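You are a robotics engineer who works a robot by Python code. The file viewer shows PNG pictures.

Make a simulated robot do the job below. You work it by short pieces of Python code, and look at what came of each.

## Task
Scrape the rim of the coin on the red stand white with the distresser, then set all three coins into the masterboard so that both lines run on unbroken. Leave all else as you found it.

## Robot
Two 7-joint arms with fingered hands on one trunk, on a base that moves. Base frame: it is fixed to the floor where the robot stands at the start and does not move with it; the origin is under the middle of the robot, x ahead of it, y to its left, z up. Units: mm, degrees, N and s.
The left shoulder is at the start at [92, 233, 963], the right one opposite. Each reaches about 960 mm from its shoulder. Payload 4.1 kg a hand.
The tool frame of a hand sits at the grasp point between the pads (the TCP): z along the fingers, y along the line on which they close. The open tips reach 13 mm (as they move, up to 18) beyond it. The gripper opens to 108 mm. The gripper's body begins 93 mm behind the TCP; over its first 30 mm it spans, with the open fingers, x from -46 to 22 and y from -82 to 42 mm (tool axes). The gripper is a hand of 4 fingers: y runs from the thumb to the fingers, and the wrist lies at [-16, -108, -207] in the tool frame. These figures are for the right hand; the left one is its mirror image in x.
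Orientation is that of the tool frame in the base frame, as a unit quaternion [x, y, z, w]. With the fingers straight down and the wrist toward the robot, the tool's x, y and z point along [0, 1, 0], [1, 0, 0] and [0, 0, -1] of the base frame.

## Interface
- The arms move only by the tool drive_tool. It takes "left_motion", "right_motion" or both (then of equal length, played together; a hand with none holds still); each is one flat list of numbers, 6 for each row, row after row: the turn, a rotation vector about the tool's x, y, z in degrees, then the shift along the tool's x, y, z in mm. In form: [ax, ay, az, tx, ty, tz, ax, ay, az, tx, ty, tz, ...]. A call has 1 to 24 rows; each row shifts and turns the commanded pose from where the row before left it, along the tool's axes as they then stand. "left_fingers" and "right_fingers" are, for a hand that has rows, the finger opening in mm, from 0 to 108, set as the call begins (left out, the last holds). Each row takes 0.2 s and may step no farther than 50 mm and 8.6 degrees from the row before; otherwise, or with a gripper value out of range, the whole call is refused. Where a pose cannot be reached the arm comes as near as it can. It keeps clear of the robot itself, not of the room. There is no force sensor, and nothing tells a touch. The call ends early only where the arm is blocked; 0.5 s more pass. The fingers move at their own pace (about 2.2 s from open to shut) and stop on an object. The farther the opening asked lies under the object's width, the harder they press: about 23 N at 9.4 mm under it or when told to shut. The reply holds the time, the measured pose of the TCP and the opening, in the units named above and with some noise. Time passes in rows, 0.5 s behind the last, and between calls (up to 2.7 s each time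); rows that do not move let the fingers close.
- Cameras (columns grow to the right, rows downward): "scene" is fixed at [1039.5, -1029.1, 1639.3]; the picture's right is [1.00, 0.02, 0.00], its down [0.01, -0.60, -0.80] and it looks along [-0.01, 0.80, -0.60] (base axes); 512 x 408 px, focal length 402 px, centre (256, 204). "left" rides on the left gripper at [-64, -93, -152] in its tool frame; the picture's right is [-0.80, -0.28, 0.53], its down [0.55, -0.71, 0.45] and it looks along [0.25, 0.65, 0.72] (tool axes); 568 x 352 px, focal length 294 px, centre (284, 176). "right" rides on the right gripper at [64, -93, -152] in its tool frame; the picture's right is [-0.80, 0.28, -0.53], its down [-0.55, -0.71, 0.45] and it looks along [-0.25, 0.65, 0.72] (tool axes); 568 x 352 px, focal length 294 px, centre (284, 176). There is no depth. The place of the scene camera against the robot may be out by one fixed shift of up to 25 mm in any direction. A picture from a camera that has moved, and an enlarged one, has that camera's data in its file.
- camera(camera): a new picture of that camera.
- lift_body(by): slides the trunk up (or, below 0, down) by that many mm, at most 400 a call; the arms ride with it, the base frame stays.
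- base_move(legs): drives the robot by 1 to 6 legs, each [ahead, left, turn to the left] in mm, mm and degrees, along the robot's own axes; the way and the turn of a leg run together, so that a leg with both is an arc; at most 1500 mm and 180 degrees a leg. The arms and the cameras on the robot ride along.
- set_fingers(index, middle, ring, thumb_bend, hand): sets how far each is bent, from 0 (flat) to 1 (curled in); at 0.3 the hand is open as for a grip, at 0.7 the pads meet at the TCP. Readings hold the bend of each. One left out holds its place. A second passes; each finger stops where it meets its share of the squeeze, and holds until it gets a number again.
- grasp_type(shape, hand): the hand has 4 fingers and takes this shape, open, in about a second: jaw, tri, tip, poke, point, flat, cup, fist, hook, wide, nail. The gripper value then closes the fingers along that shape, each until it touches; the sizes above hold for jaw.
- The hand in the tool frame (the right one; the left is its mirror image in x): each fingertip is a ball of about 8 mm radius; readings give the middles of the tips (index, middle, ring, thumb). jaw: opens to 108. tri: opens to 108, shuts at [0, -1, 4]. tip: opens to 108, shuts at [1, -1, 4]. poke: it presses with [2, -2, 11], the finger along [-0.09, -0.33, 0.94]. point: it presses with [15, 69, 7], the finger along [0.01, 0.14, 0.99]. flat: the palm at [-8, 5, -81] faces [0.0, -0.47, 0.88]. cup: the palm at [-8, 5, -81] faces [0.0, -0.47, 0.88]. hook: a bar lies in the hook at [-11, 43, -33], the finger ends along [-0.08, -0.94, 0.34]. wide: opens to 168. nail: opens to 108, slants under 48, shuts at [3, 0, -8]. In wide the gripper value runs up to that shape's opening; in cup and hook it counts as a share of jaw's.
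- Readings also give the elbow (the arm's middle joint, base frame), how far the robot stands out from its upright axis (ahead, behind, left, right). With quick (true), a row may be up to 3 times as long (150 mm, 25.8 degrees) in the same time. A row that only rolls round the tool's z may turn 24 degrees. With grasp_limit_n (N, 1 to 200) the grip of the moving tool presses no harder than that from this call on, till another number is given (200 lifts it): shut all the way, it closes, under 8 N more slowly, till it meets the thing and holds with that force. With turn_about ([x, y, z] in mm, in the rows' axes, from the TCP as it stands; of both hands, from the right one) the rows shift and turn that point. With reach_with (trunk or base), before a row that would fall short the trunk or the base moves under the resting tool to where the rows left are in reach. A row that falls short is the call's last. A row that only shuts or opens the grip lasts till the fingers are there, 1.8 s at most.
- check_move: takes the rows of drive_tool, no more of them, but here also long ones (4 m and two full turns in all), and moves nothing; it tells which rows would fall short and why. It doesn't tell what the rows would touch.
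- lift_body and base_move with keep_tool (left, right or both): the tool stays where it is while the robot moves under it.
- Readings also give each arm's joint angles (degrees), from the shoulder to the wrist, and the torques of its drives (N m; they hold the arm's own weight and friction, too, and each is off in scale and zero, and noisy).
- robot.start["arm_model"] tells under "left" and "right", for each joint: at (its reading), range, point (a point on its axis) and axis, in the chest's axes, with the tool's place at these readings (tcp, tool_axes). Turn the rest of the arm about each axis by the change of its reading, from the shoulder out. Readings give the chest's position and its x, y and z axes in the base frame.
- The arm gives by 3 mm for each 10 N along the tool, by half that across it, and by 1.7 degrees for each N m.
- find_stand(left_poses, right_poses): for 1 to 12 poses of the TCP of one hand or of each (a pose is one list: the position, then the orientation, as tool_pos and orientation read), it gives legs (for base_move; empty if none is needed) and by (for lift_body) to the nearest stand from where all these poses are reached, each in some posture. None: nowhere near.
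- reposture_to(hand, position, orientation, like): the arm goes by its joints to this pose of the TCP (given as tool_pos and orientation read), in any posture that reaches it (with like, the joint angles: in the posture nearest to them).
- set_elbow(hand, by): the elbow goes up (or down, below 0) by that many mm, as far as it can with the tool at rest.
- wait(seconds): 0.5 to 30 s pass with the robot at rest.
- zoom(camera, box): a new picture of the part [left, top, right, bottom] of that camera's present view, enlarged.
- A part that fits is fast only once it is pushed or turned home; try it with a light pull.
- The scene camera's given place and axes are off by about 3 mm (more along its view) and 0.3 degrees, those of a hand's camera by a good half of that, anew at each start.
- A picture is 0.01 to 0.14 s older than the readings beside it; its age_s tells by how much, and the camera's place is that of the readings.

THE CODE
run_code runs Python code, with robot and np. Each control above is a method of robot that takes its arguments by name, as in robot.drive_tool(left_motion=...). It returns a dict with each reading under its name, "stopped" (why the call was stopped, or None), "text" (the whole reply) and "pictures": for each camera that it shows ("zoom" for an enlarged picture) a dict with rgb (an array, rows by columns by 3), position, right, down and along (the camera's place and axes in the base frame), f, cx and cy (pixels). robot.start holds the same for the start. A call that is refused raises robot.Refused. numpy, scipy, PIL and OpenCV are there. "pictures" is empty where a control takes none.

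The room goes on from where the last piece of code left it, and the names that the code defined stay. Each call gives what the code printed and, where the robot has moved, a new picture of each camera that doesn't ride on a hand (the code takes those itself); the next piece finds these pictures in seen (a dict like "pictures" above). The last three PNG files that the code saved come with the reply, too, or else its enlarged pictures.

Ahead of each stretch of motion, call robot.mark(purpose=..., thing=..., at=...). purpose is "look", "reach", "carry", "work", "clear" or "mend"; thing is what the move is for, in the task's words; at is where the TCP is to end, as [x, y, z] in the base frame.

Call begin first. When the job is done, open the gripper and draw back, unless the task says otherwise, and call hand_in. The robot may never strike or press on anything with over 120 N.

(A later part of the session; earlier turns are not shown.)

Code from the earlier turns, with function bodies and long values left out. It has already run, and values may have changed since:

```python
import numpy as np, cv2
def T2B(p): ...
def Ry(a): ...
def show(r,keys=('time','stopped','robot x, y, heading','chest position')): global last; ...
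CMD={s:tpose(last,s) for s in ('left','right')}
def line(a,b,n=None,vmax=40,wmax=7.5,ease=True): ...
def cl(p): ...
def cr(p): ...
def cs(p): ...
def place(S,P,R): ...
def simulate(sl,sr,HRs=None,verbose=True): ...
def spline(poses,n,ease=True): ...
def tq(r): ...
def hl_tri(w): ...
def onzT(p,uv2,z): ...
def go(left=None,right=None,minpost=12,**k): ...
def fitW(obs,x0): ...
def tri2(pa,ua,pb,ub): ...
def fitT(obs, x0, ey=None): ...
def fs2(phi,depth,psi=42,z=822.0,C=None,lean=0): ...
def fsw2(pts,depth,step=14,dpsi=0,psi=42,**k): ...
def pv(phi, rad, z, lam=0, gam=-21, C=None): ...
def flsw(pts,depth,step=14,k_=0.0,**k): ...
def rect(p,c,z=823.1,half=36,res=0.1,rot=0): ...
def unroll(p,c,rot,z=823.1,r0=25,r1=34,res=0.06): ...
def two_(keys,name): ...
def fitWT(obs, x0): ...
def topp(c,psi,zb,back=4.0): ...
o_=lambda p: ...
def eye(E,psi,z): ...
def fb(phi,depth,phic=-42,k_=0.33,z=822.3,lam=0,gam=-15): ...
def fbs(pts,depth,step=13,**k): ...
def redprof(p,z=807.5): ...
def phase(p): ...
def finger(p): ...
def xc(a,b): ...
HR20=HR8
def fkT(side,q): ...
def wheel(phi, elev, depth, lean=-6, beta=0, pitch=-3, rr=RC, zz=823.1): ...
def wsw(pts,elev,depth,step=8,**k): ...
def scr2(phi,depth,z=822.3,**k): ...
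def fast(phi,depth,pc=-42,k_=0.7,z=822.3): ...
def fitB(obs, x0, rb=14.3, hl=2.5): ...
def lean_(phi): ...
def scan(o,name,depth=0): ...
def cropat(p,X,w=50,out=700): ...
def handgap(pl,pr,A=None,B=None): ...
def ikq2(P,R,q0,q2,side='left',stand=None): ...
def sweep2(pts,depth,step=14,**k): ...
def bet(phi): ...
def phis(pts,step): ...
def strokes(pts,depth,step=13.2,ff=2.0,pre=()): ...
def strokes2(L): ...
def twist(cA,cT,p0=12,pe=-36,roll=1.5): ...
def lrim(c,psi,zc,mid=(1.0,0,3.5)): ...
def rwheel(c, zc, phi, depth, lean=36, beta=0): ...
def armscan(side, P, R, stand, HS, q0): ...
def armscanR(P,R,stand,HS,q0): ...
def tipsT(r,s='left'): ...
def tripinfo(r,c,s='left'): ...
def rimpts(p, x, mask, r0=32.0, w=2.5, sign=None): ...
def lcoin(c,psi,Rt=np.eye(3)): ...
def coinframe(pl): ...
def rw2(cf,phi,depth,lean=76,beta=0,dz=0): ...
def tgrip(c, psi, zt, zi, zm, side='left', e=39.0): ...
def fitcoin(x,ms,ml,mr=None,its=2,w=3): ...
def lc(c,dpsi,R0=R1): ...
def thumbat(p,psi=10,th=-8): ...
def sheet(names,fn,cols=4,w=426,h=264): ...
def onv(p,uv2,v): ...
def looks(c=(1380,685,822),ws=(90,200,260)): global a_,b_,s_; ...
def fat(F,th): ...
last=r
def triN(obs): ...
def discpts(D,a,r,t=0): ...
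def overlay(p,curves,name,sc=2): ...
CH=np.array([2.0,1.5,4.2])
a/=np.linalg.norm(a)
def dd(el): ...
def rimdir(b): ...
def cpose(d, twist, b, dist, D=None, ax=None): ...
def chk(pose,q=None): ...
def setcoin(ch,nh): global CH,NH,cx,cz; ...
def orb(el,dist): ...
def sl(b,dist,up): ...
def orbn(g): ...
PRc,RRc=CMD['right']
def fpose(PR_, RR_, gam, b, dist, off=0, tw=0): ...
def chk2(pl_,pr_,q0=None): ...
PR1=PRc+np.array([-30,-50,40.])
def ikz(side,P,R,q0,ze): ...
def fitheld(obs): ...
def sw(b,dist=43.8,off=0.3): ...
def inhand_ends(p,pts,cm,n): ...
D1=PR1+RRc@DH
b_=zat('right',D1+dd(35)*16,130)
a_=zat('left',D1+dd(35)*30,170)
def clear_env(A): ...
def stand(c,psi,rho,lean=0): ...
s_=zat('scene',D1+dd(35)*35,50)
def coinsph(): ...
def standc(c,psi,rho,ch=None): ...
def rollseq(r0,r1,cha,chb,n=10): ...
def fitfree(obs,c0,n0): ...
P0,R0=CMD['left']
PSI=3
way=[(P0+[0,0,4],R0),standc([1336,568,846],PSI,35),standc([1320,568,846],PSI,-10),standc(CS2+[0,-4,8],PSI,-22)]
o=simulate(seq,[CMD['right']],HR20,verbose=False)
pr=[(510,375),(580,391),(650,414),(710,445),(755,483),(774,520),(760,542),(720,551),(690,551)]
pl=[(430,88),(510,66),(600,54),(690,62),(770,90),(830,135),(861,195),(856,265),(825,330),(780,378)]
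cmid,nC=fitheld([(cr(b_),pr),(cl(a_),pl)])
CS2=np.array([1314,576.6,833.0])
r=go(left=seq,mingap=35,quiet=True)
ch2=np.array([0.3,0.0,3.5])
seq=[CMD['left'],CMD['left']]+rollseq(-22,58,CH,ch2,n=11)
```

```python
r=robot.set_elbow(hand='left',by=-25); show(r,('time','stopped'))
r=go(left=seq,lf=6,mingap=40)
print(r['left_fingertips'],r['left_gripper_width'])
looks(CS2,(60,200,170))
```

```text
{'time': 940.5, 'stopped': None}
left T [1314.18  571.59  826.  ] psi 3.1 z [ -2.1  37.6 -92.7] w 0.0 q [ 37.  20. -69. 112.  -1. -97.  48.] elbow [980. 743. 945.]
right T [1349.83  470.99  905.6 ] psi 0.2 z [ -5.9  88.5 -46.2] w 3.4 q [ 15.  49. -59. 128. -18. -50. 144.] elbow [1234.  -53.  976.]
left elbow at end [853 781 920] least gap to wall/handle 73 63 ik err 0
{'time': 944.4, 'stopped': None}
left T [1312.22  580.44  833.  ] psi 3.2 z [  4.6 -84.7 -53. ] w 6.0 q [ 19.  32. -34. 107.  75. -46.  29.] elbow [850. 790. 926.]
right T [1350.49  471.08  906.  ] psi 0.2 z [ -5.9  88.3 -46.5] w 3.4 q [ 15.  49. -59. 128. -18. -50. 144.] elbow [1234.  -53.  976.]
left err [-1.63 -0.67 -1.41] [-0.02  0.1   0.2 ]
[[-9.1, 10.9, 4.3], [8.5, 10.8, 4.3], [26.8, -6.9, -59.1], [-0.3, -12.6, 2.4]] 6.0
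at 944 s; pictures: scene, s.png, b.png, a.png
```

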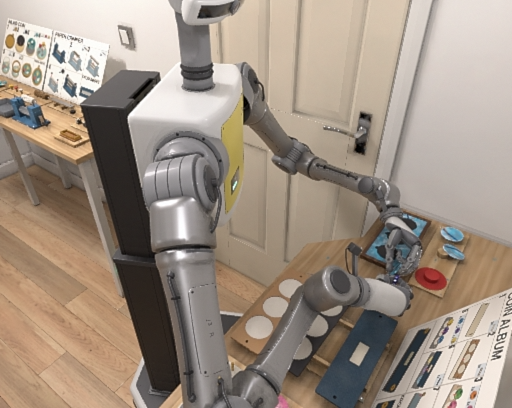

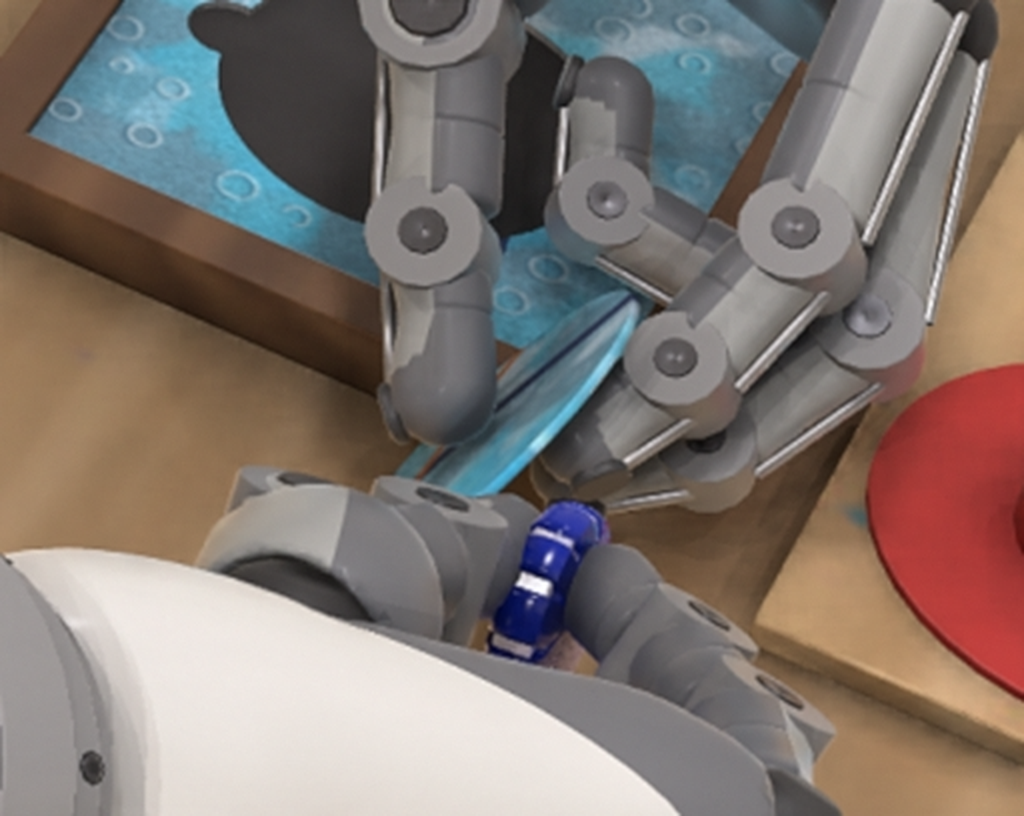

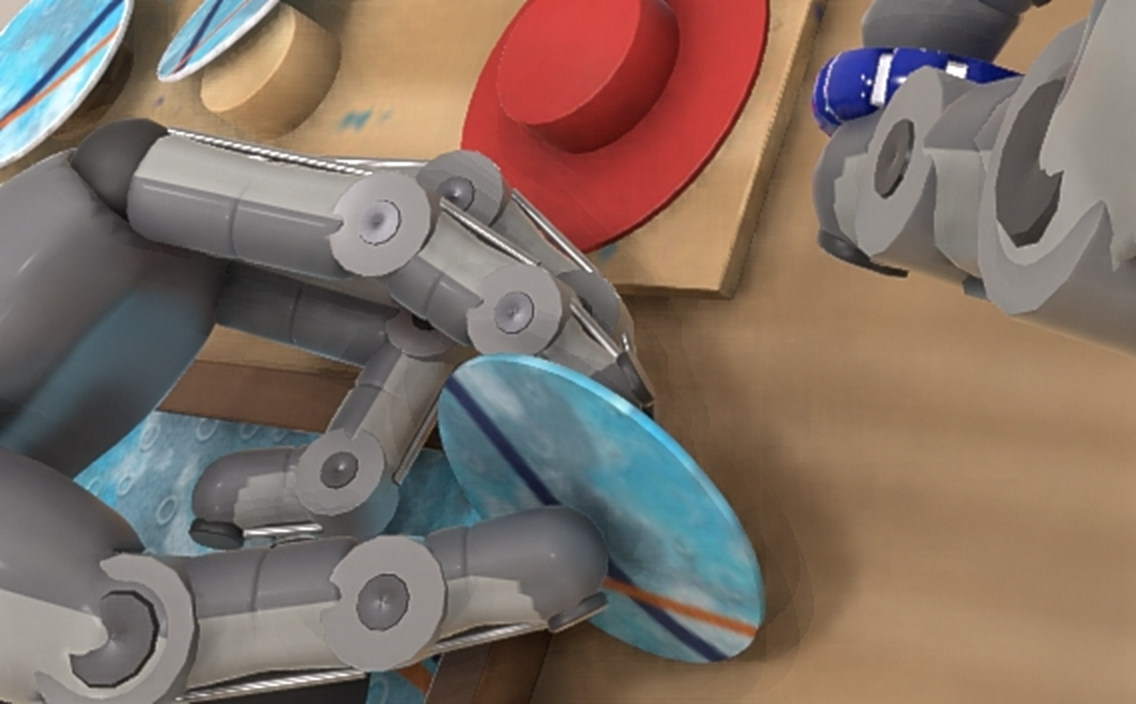

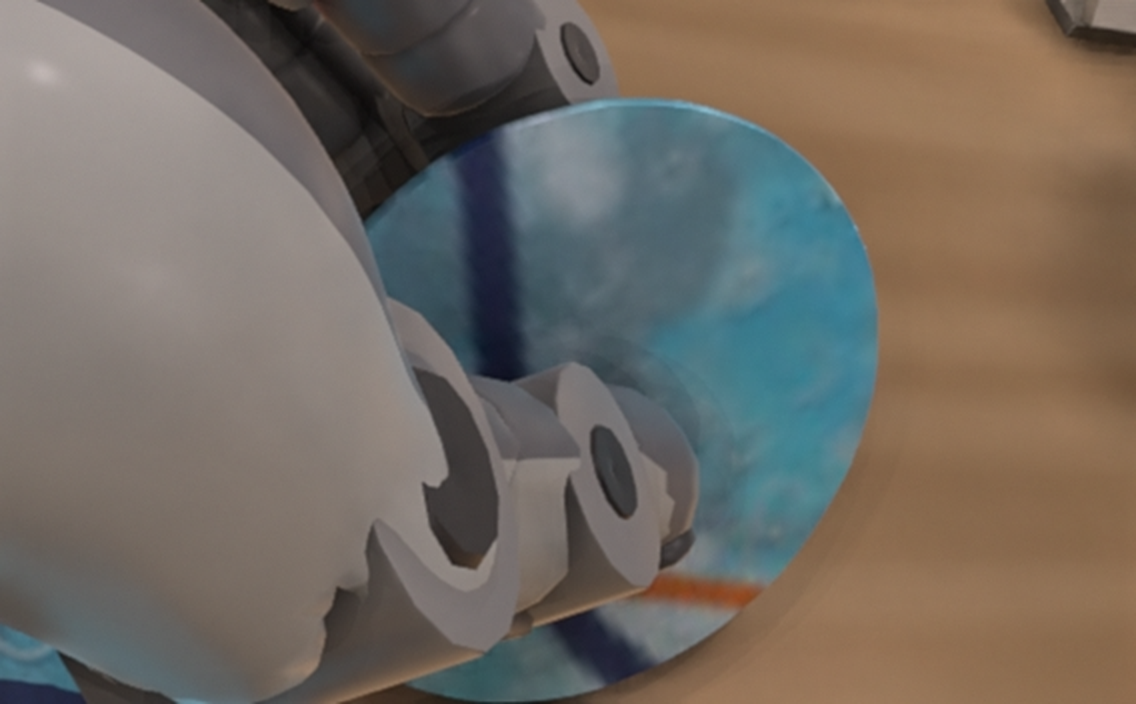

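```python
pr=[(440,410),(455,372),(500,361),(560,374),(630,412),(700,478),(748,550),(760,610),(745,648),(710,661),(650,650),(600,625),(470,500),(448,455)]
pl=[(390,198),(470,145),(550,115),(640,105),(730,120),(805,168),(858,240),(877,330),(862,435),(820,530),(760,600),(680,655),(590,692),(500,703)]
ps=[(635,300),(622,335),(585,385),(540,440),(490,485),(520,375),(570,322),(610,293),(410,462)]
cmid,nC=fitfree([(cs(s_),ps),(cr(b_),pr),(cl(a_),pl)],[1312,575,829],[-0.85,0.1,0.5])
print(inhand_ends(cl(a_),[(758,598),(630,678),(478,142)],cmid,nC)); print(tipsT(last,'left').round(1))
```

```text
centre [1311.12  574.02  828.06] normal [-0.89  0.04  0.45] tilt 63.3 res 2.42 low [1296.72  574.71  799.44] high [1325.52  573.34  856.68]
rel to left command [ 1.98 -2.39  9.49] [-0.33 -0.89 -0.31]
[1.2, 30.3, -158.6]
[[1323.6  572.6  838.4]
 [1322.9  581.9  823.5]
 [1301.8  644.3  841.6]
 [1299.8  577.5  832. ]]
at 944 s; pictures: none, as the robot has not moved
```

```python
P0,R0=CMD['left']
setcoin([1.5,1.3,8.5],[-0.03,-0.99,-0.11]); SL=np.vstack([hl_tri(0),coinsph()])
tgt=sw(-20,56,0)
way=[(P0+[0,0,6],R0),(P0+[8,4,35],R0@Ry(4)),(tgt[0]+[-6,14,-8],tgt[1]@Ry(-6)),tgt]
sl_=[(P0,R0),(P0+[0,0,1.0],R0),(P0+[0,0,3.0],R0),way[0]]+spline(way,9)
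sr_=[CMD['right']]*7+line(CMD['right'],(PR1,RRc),n=6)
o=simulate(sl_,sr_,HR20,verbose=False); print(o[:,0].round())
robot.mark(purpose='carry',thing='coin of the red stand, back to the distresser',at=list(T2B(sl_[-1][0])))
r=go(left=sl_,right=sr_,lf=0,mingap=35,grasp_limit_n=200)
print(r['left_fingertips'],r['right_fingertips'])
tqR0=np.array(r['right_joint torques'])
looks(D1+dd(38)*30,(50,150,160))
```

```text
[90. 90. 89. 87. 82. 77. 72. 64. 53. 43. 34. 24. 14.]
least gap hands 14.0 right to wall/poster 208.0 49.0 right elbow z 960.0
left elbow at end [896 777 927] least gap to wall/handle 58 50 ik err 0
{'time': 947.6, 'stopped': None}
left T [1344.3   562.19  938.7 ] psi 0.3 z [ 26.5 -48.1 -83.6] w 0.0 q [ 25.  28. -39. 124.  33. -58.  42.] elbow [895. 778. 928.]
right T [1360.16  515.1   897.2 ] psi 0.2 z [ -5.9  88.3 -46.5] w 3.4 q [ 20.  43. -60. 122. -17. -52. 144.] elbow [1244.   -9.  959.]
left err [ 0.21 -0.66 -0.6 ] [-0.03 -0.06 -0.08]
right err [ 0.38  0.82 -1.25] [-0.36 -0.07 -0.21]
[[-7.3, 7.1, 4.4], [6.5, 4.5, 3.1], [27.7, -3.7, -71.0], [-0.7, -6.2, 2.0]] [[3.3, 0.2, 1.2], [-9.7, -1.5, -63.4], [-26.5, -3.5, -70.5], [0.5, -15.6, 4.1]]
at 948 s; pictures: scene, s.png, b.png, a.png
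```

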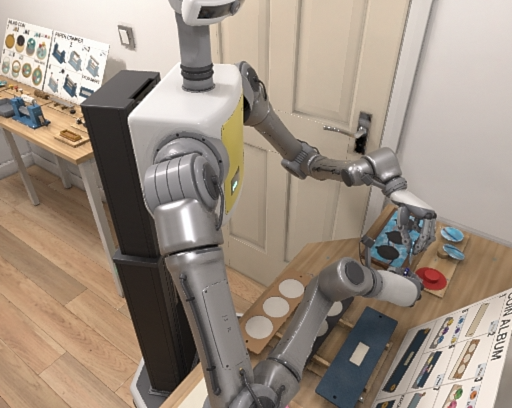

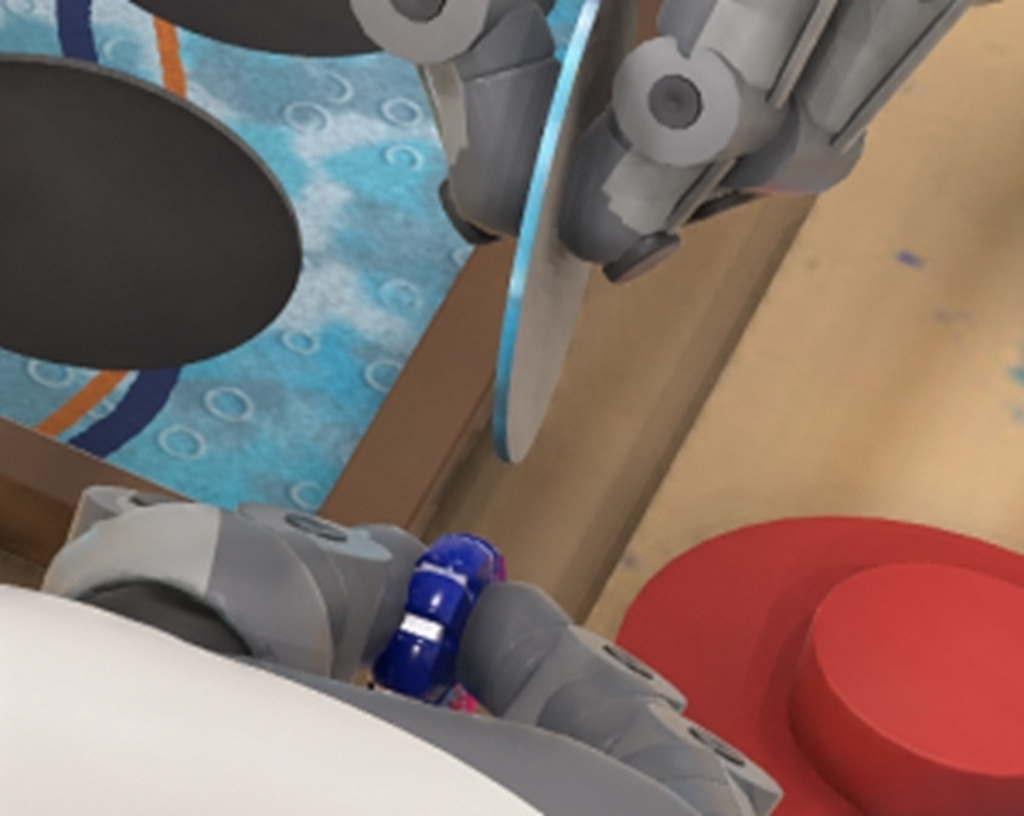

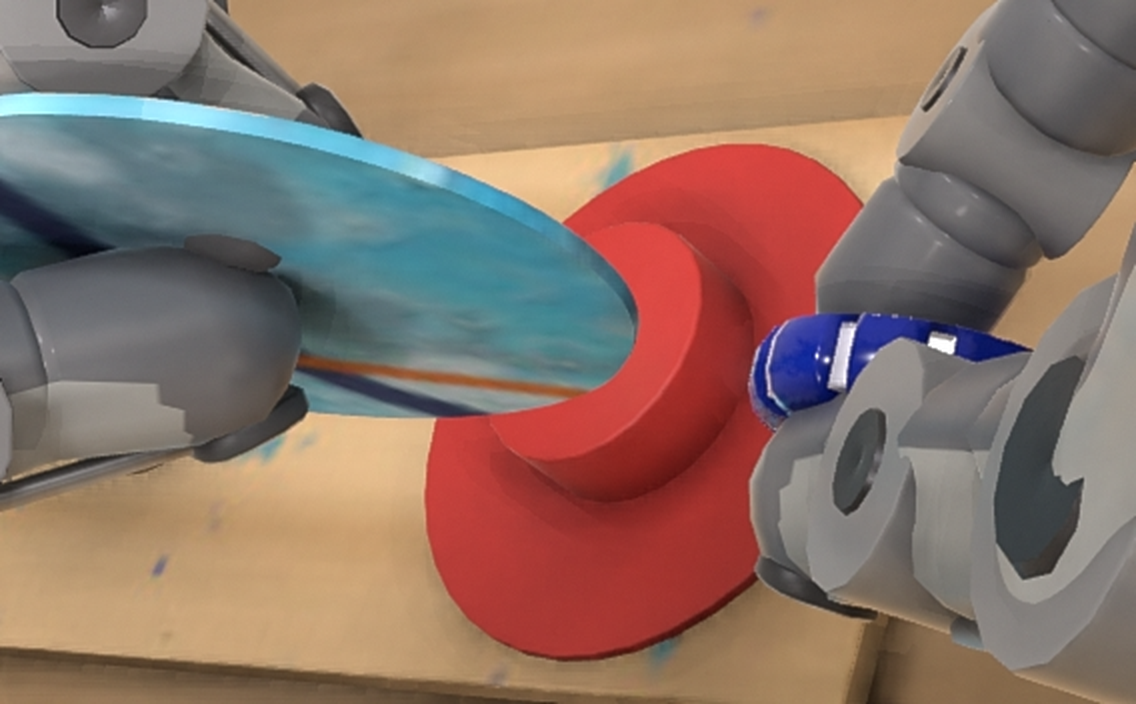

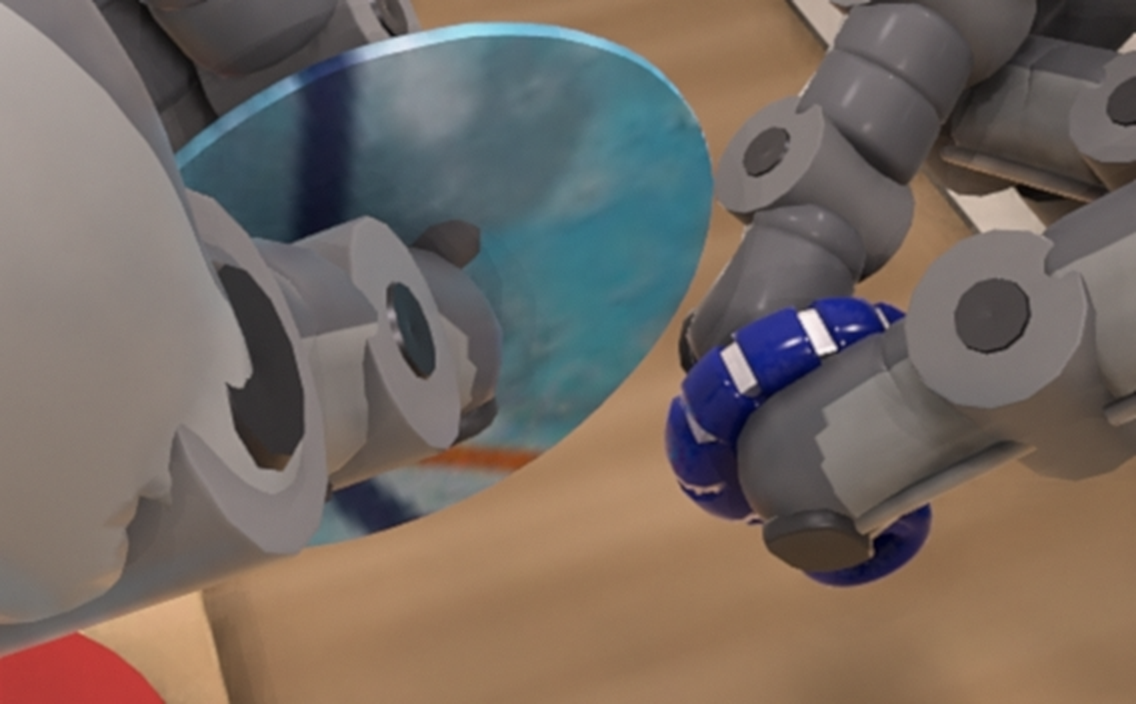

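```python
pr=[(10,116),(120,116),(230,132),(330,157),(430,190),(520,230),(595,280),(632,335),(610,380),(550,405),(460,417),(340,415)]
pl=[(190,168),(270,108),(360,63),(450,40),(540,37),(620,56),(680,105),(712,180),(700,265),(655,345),(585,420),(500,482),(410,523),(330,544)]
ps=[(585,8),(556,90),(530,180),(508,280),(496,370),(494,430)]
cmid,nC=fitheld([(cs(s_),ps),(cr(b_),pr),(cl(a_),pl)])
print(inhand_ends(cl(a_),[(530,462),(390,528),(328,77)],cmid,nC), np.linalg.norm(cmid-D1))
for n,ob in [('N1',[(cl(a_),(817,331)),(cr(b_),(843,357)),(cs(s_),(442,572))]),('N2',[(cl(a_),(739,367)),(cr(b_),(768,370))]),('N3',[(cl(a_),(697,425)),(cr(b_),(755,385))])]:
    X,e=triN(ob); print(n,X.round(1),e,'axial from model plane',((X-D1)@a).round(1),'radial',np.linalg.norm(X-D1).round(1))
```

```text
centre [1346.78  557.96  930.45] normal [-0.99 -0.08 -0.15] tilt 98.5 res 3.09 low [1351.49  558.31  898.75] high [1342.07  557.61  962.15]
rel to command [ 0.27  0.68 10.54] [-0.14 -0.99 -0.1 ]
[8.9, 36.1, -156.2] 53.61090672825195
N1 [1351.1  516.7  908.9] [np.float64(1.7), np.float64(1.4), np.float64(0.4)] axial from model plane -0.3 radial 13.8
N2 [1351.   525.1  907.1] [np.float64(1.4), np.float64(1.4)] axial from model plane -0.8 radial 13.9
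N3 [1351.7  530.2  901.4] [np.float64(2.3), np.float64(2.3)] axial from model plane -1.4 radial 13.8
at 948 s; pictures: none, as the robot has not moved
```

```python
setcoin([0.3,1.0,10.0],[-0.06,-0.99,-0.10]); SL=hl_tri(0)
for g,b in [(-10,-120),(-10,-128),(-10,-135),(-10,-140),(0,-128),(10,-128),(10,-135),(20,-135),(30,-135)]:
    p=fpose(PR1,RRc,g,b,43); A=place(SL,*p); B=place(HR20,PR1,RRc); d=np.linalg.norm(A[:,None,:3]-B[None,:,:3],axis=2)-A[:,None,3]-B[None,:,3]; i,j=np.unravel_index(d.argmin(),d.shape)
    print(g,b,d.min().round(1),SL[i].round(),HR20[j].round())
```

```text
-10 -120 9.4 [ -9.  16. -17.  10.] [ 1. 11.  4.  9.]
-10 -128 5.3 [ -9.  16. -17.  10.] [ 1. 11.  4.  9.]
-10 -135 1.7 [ -9.  19. -22.  10.] [ 1. 11.  4.  9.]
-10 -140 -1.3 [ -9.  19. -22.  10.] [ 1. 11.  4.  9.]
0 -128 5.8 [ -9.  16. -17.  10.] [ 1. 11.  4.  9.]
10 -128 6.2 [ -9.  16. -17.  10.] [ 1. 11.  4.  9.]
10 -135 2.5 [ -9.  19. -22.  10.] [ 1. 11.  4.  9.]
20 -135 2.9 [ -9.  19. -22.  10.] [ 1. 11.  4.  9.]
30 -135 -3.5 [  -4.    7. -103.   20.] [  8. -33. -71.  14.]
at 948 s; pictures: none, as the robot has not moved
```

```python
GB=np.array([[-10,-135],[40,-65],[80,0],[100,38],[113,70],[119,88]],float)
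D_=43.2
seq=[sw(-18,51,0),sw(-12,47,0),sw(-2,44,0)]+[sw(b,D_,0) for b in (12,22,12,-4,-20,-36,-52,-68,-84,-100,-115,-128,-135,-126,-112,-96,-80,-64)]
robot.mark(purpose='work',thing='scrape the rim of the coin with the distresser',at=list(T2B(seq[-1][0])))
r=go(left=seq,mingap=35)
print(r['left_fingertips'],r['right_fingertips'])
print(np.array(r['right_joint torques'])-tqR0)
looks(D1+dd(12)*26,(50,150,160))
```

```text
left elbow at end [917 766 927] least gap to wall/handle 75 60 ik err 0
{'time': 952.3, 'stopped': None}
left T [1350.61  560.95  913.4 ] psi -3.2 z [ 28.2 -20.  -93.8] w 0.0 q [ 27.  26. -46. 123.  16. -66.  41.] elbow [916. 766. 930.]
right T [1360.67  514.72  898.5 ] psi 0.2 z [ -5.8  88.4 -46.4] w 3.4 q [ 20.  43. -60. 123. -17. -52. 144.] elbow [1246.  -11.  962.]
left err [ 1.6  -0.75 -1.76] [ 0.24 -0.06  0.34]
[[-10.8, 6.5, 4.6], [10.4, 4.7, 3.2], [27.7, -3.7, -71.0], [-2.5, -5.8, 2.1]] [[3.3, 0.2, 1.2], [-9.7, -1.5, -63.4], [-26.5, -3.5, -70.5], [0.5, -15.6, 4.1]]
[ 1.13 -0.8   0.48  0.27 -0.07  0.39  0.02]
at 952 s; pictures: scene, s.png, b.png, a.png
```

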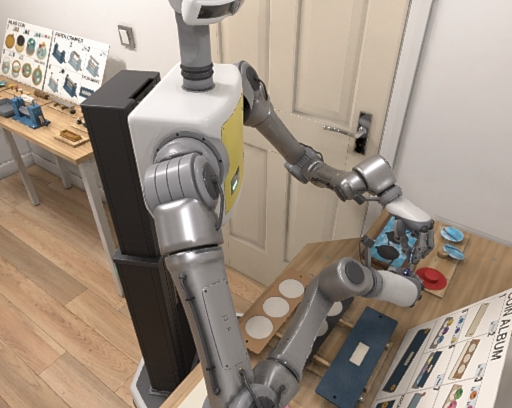

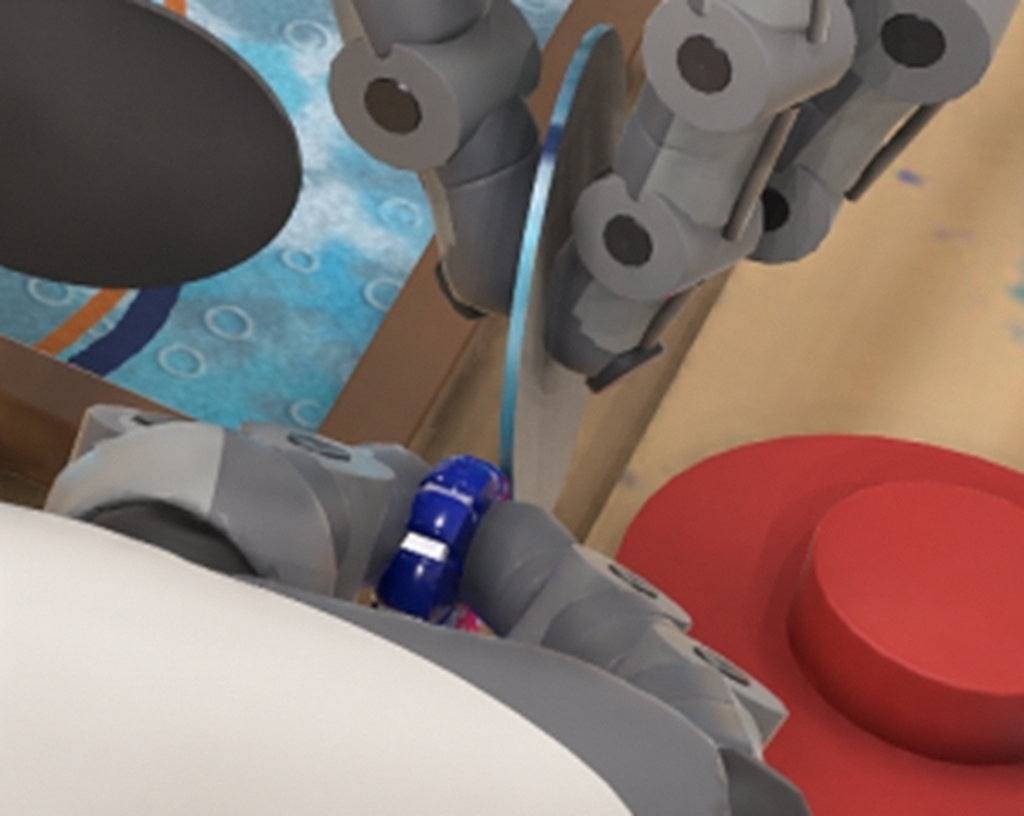

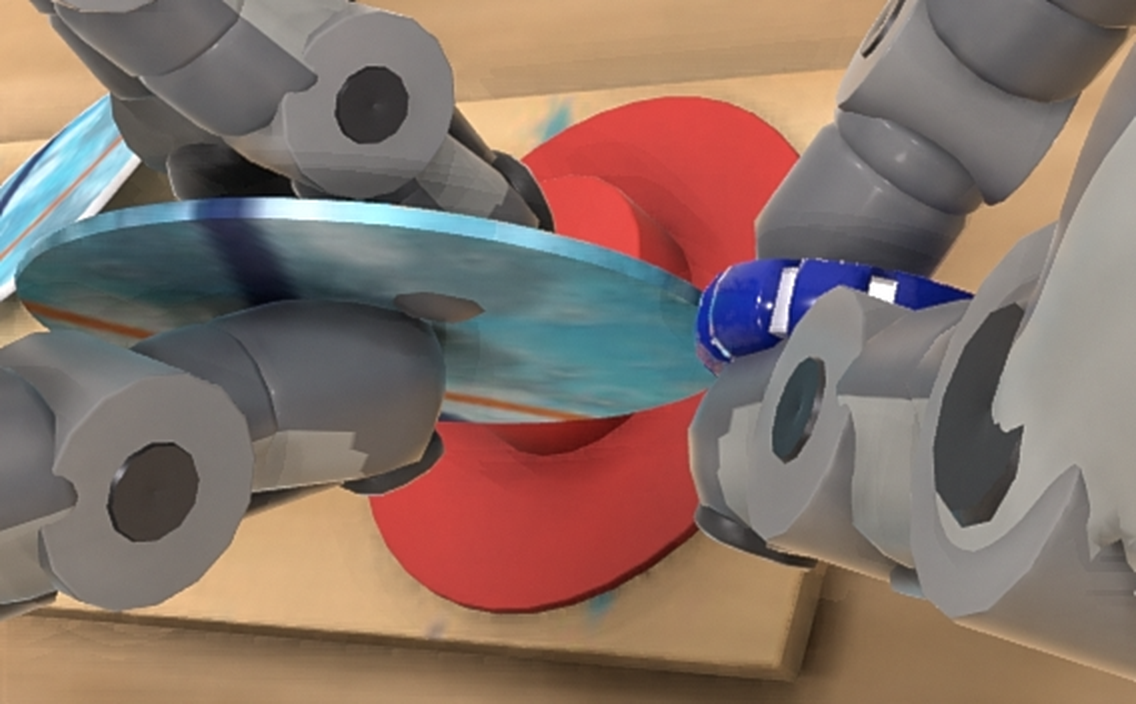

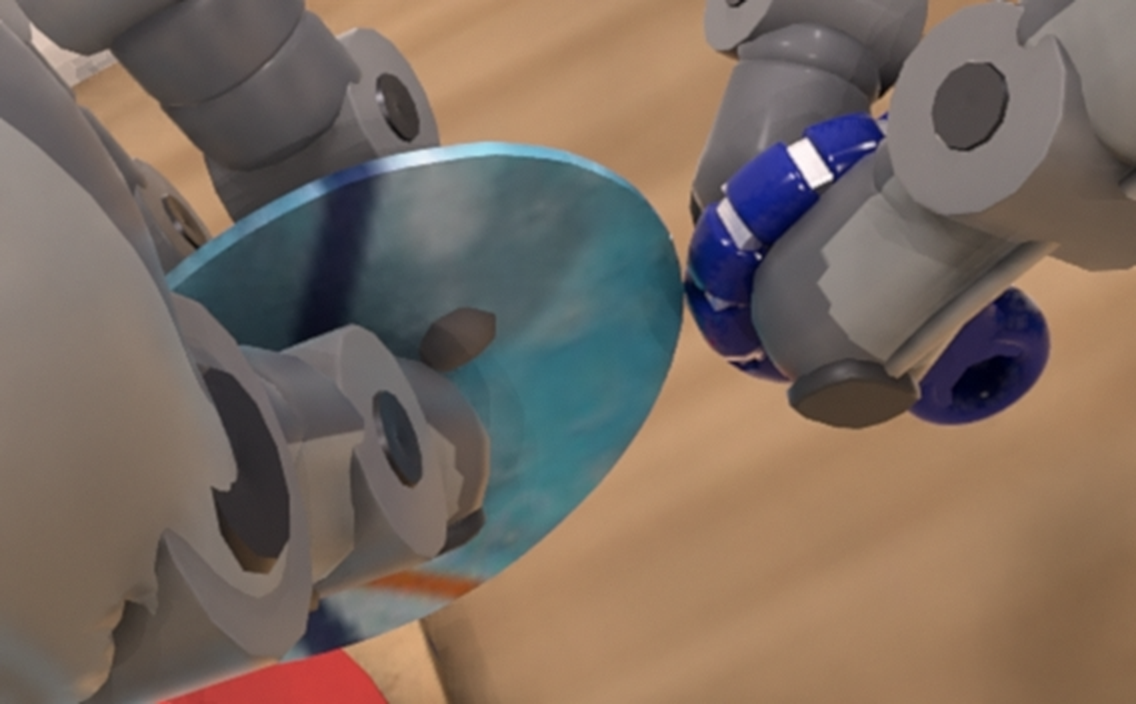

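```python
D_=42.3
seq=[sw(b,D_,-2.0) for b in (-50,-34,-18,-2,12,22,12,-4,-20,-36,-52,-68,-84,-100,-115,-128,-135,-126,-112,-96,-80,-64,-48,-32)]
r=go(left=seq,mingap=35)
print(r['left_fingertips'],r['right_fingertips'])
print(np.array(r['right_joint torques'])-tqR0)
looks(D1+dd(32)*26,(50,150,160))
```

```text
left elbow at end [901 776 928] least gap to wall/handle 75 66 ik err 0
{'time': 957.6, 'stopped': None}
left T [1344.52  556.4   926.7 ] psi -2.3 z [ 26.1 -40.7 -87.5] w 0.9 q [ 26.  28. -42. 124.  29. -59.  41.] elbow [901. 781. 931.]
right T [1360.71  515.35  898.4 ] psi 0.4 z [ -6.   88.4 -46.4] w 3.3 q [ 20.  43. -60. 122. -17. -52. 144.] elbow [1249.   -8.  960.]
left err [-0.08 -0.61 -0.23] [ 0.16  0.1  -0.16]
[[-9.7, 7.6, 4.4], [11.9, 5.6, 2.8], [27.7, -3.7, -71.0], [-2.5, -5.8, 2.1]] [[2.5, 1.6, 0.8], [-9.7, -1.5, -63.4], [-26.5, -3.5, -70.5], [0.5, -15.6, 4.1]]
[ 1.3  -1.03 -0.03  0.06 -0.12  0.29 -0.07]
at 958 s; pictures: scene, s.png, b.png, a.png
```

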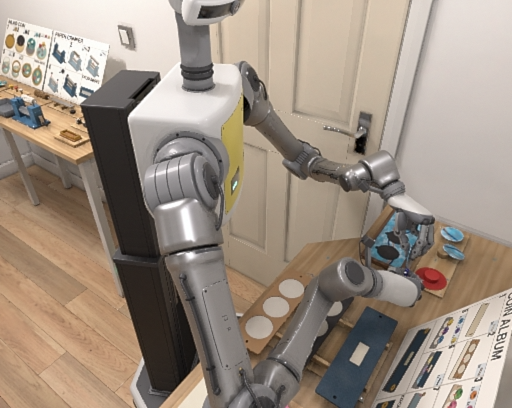

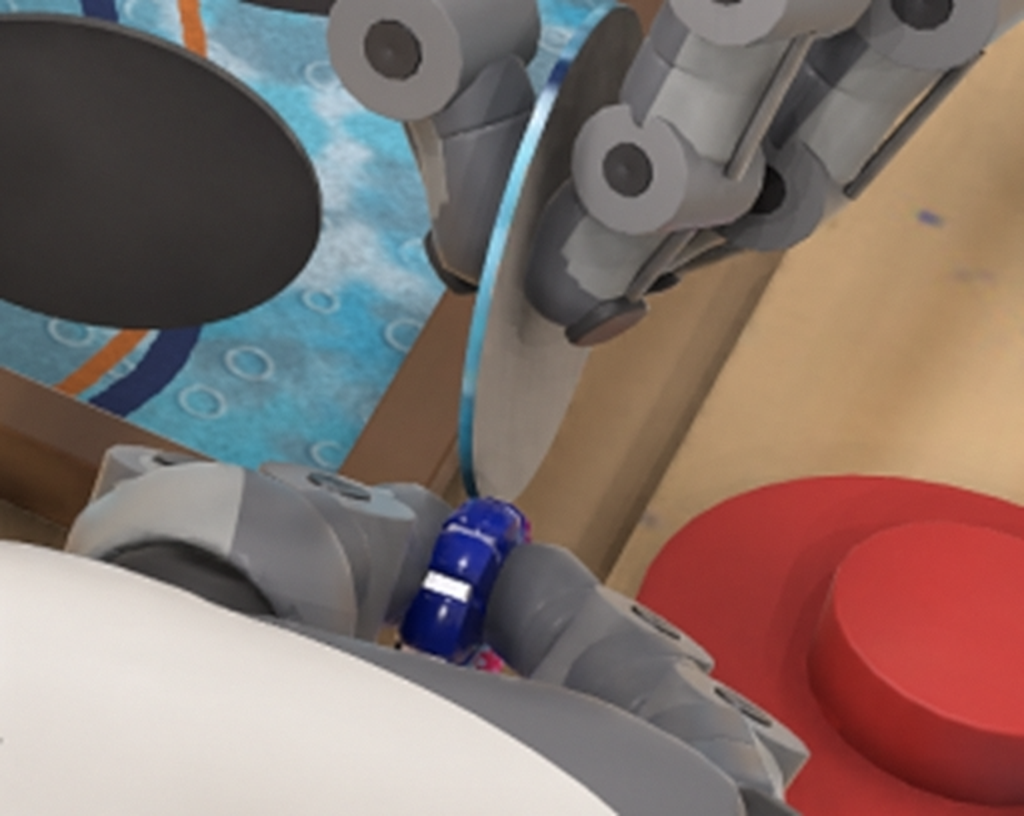

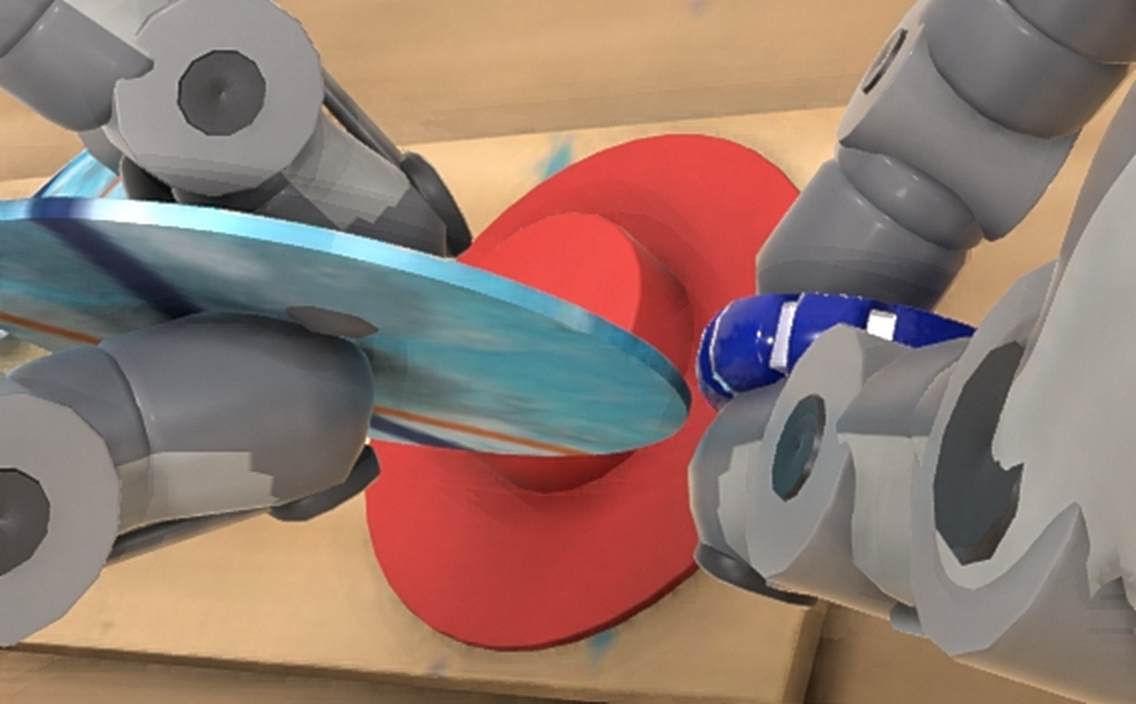

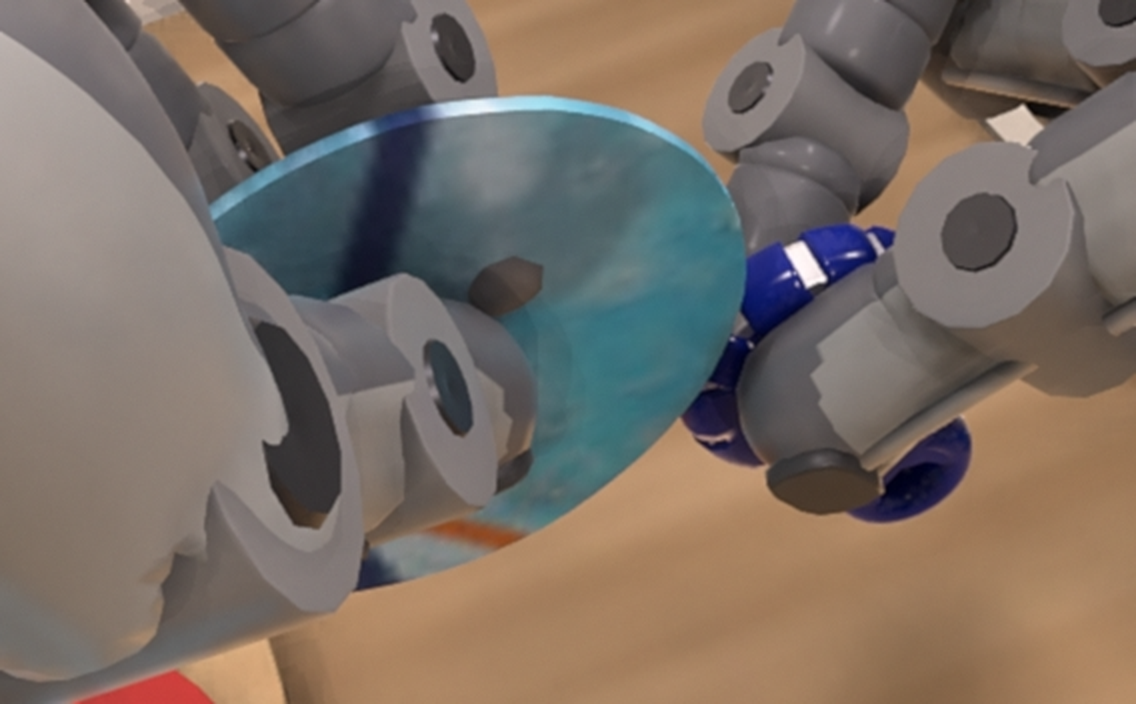

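```python
D_=41.3
seq=[sw(b,D_,-0.5) for b in (-28,-14,0,14,26,14,-2,-18,-34,-50,-66,-82,-98,-113,-126,-133,-124,-110,-95,-80,-64,-48)]
r=go(left=seq,mingap=35)
print(r['left_fingertips'],r['right_fingertips'])
print(np.array(r['right_joint torques'])-tqR0)
looks(D1+dd(22)*26,(50,150,160))
```

```text
left elbow at end [910 772 928] least gap to wall/handle 73 64 ik err 0
{'time': 962.5, 'stopped': None}
left T [1347.55  559.58  920.3 ] psi -2.7 z [ 27.1 -31.1 -91.1] w 0.6 q [ 27.  27. -44. 123.  23. -62.  42.] elbow [909. 775. 932.]
right T [1360.35  515.71  900.  ] psi 0.4 z [ -6.   88.4 -46.4] w 3.3 q [ 20.  43. -60. 123. -17. -52. 143.] elbow [1246.  -10.  960.]
left err [ 0.23  1.   -0.63] [-0.14  0.12  0.06]
[[-10.2, 5.2, 4.5], [9.7, 4.2, 3.6], [27.7, -3.7, -71.0], [-1.3, -7.0, 2.0]] [[2.5, 1.6, 0.8], [-9.7, -1.5, -63.4], [-26.5, -3.5, -70.5], [0.5, -15.6, 4.1]]
[ 0.58 -0.77  0.18  0.08 -0.1   0.24 -0.02]
at 962 s; pictures: scene, s.png, b.png, a.png
```

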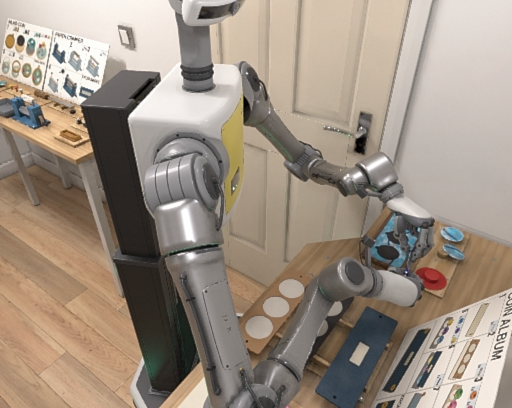

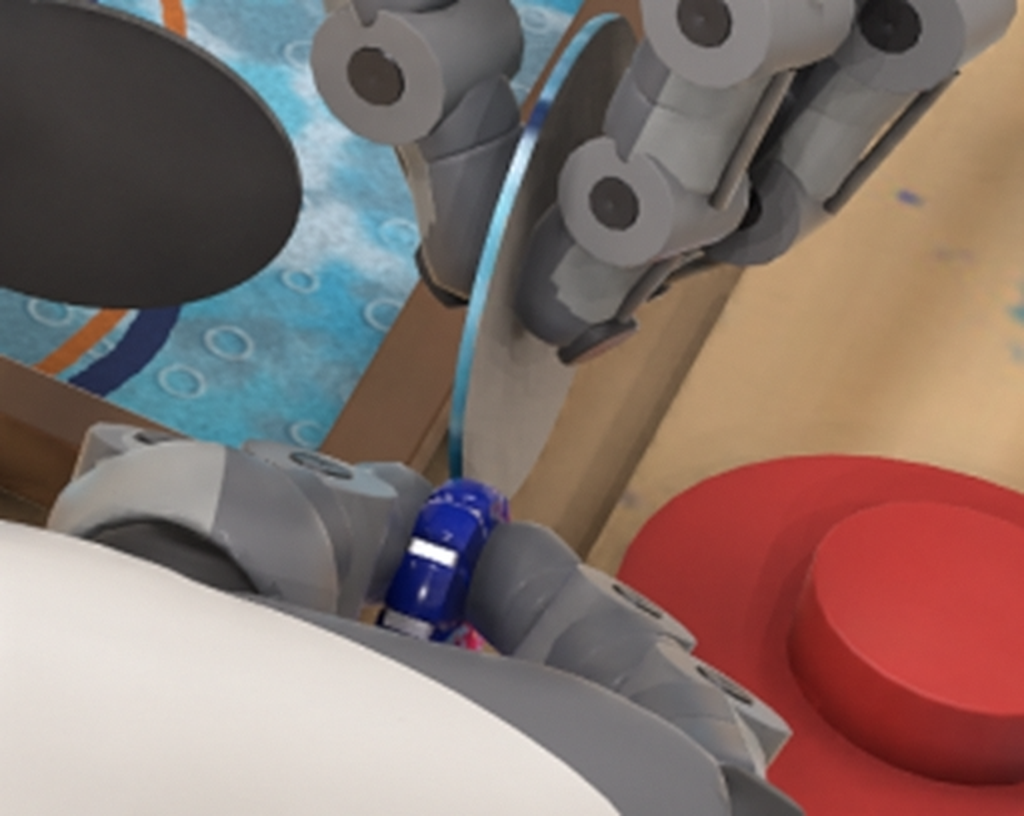

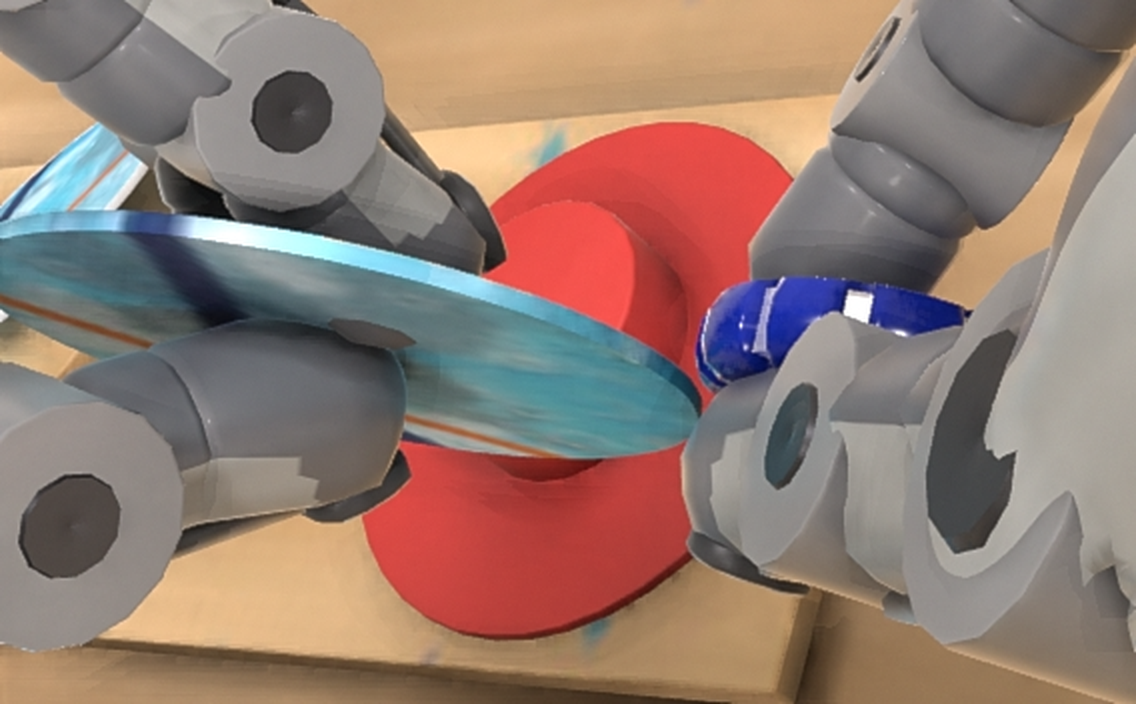

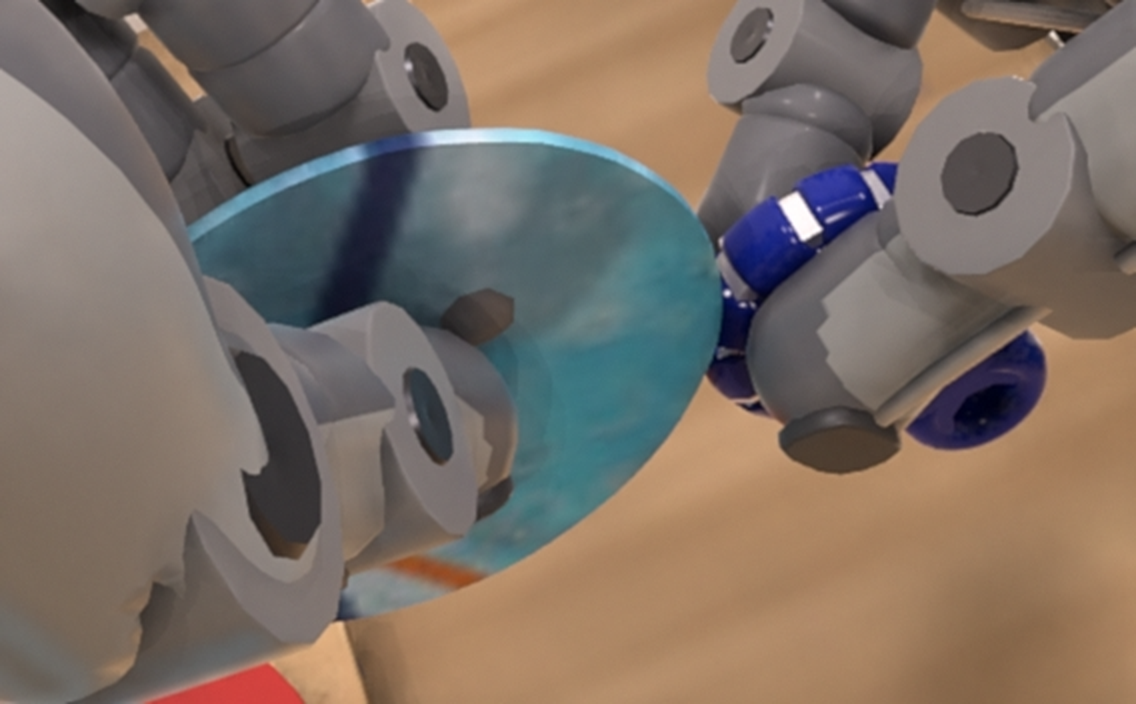

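```python
robot.mark(purpose='mend',thing='line the coin up with the distresser again',at=list(T2B(sw(-30,49,0)[0])))
r=go(left=[sw(-44,46,-0.3),sw(-36,49,0),sw(-30,49,0)],mingap=35)
print(r['left_fingertips'],r['right_fingertips'],r['left_bend'])
print(np.array(r['right_joint torques'])-tqR0); tqR0=np.array(r['right_joint torques'])
looks(D1+dd(33)*26,(50,150,160))
```

```text
left elbow at end [902 785 934] least gap to wall/handle 74 58 ik err 0
{'time': 963.6, 'stopped': None}
left T [1346.27  561.61  930.4 ] psi -1.7 z [ 26.4 -42.  -86.8] w 0.6 q [ 26.  29. -41. 124.  30. -58.  42.] elbow [901. 782. 935.]
right T [1360.56  516.1   899.7 ] psi 0.2 z [ -5.9  88.3 -46.5] w 3.3 q [ 20.  43. -60. 123. -17. -52. 143.] elbow [1249.  -10.  961.]
left err [ 0.48 -0.44 -1.39] [-0.03 -0.01  0.23]
[[-10.2, 5.2, 4.5], [9.7, 4.2, 3.6], [27.7, -3.7, -71.0], [-1.3, -7.0, 2.0]] [[2.5, 1.6, 0.8], [-9.7, -1.5, -63.4], [-26.5, -3.5, -70.5], [0.5, -15.6, 4.1]] [0.71, 0.71, 1.0, 0.69]
[ 0.11  0.96 -0.11  0.37 -0.04  0.05  0.01]
at 964 s; pictures: scene, s.png, b.png, a.png
```

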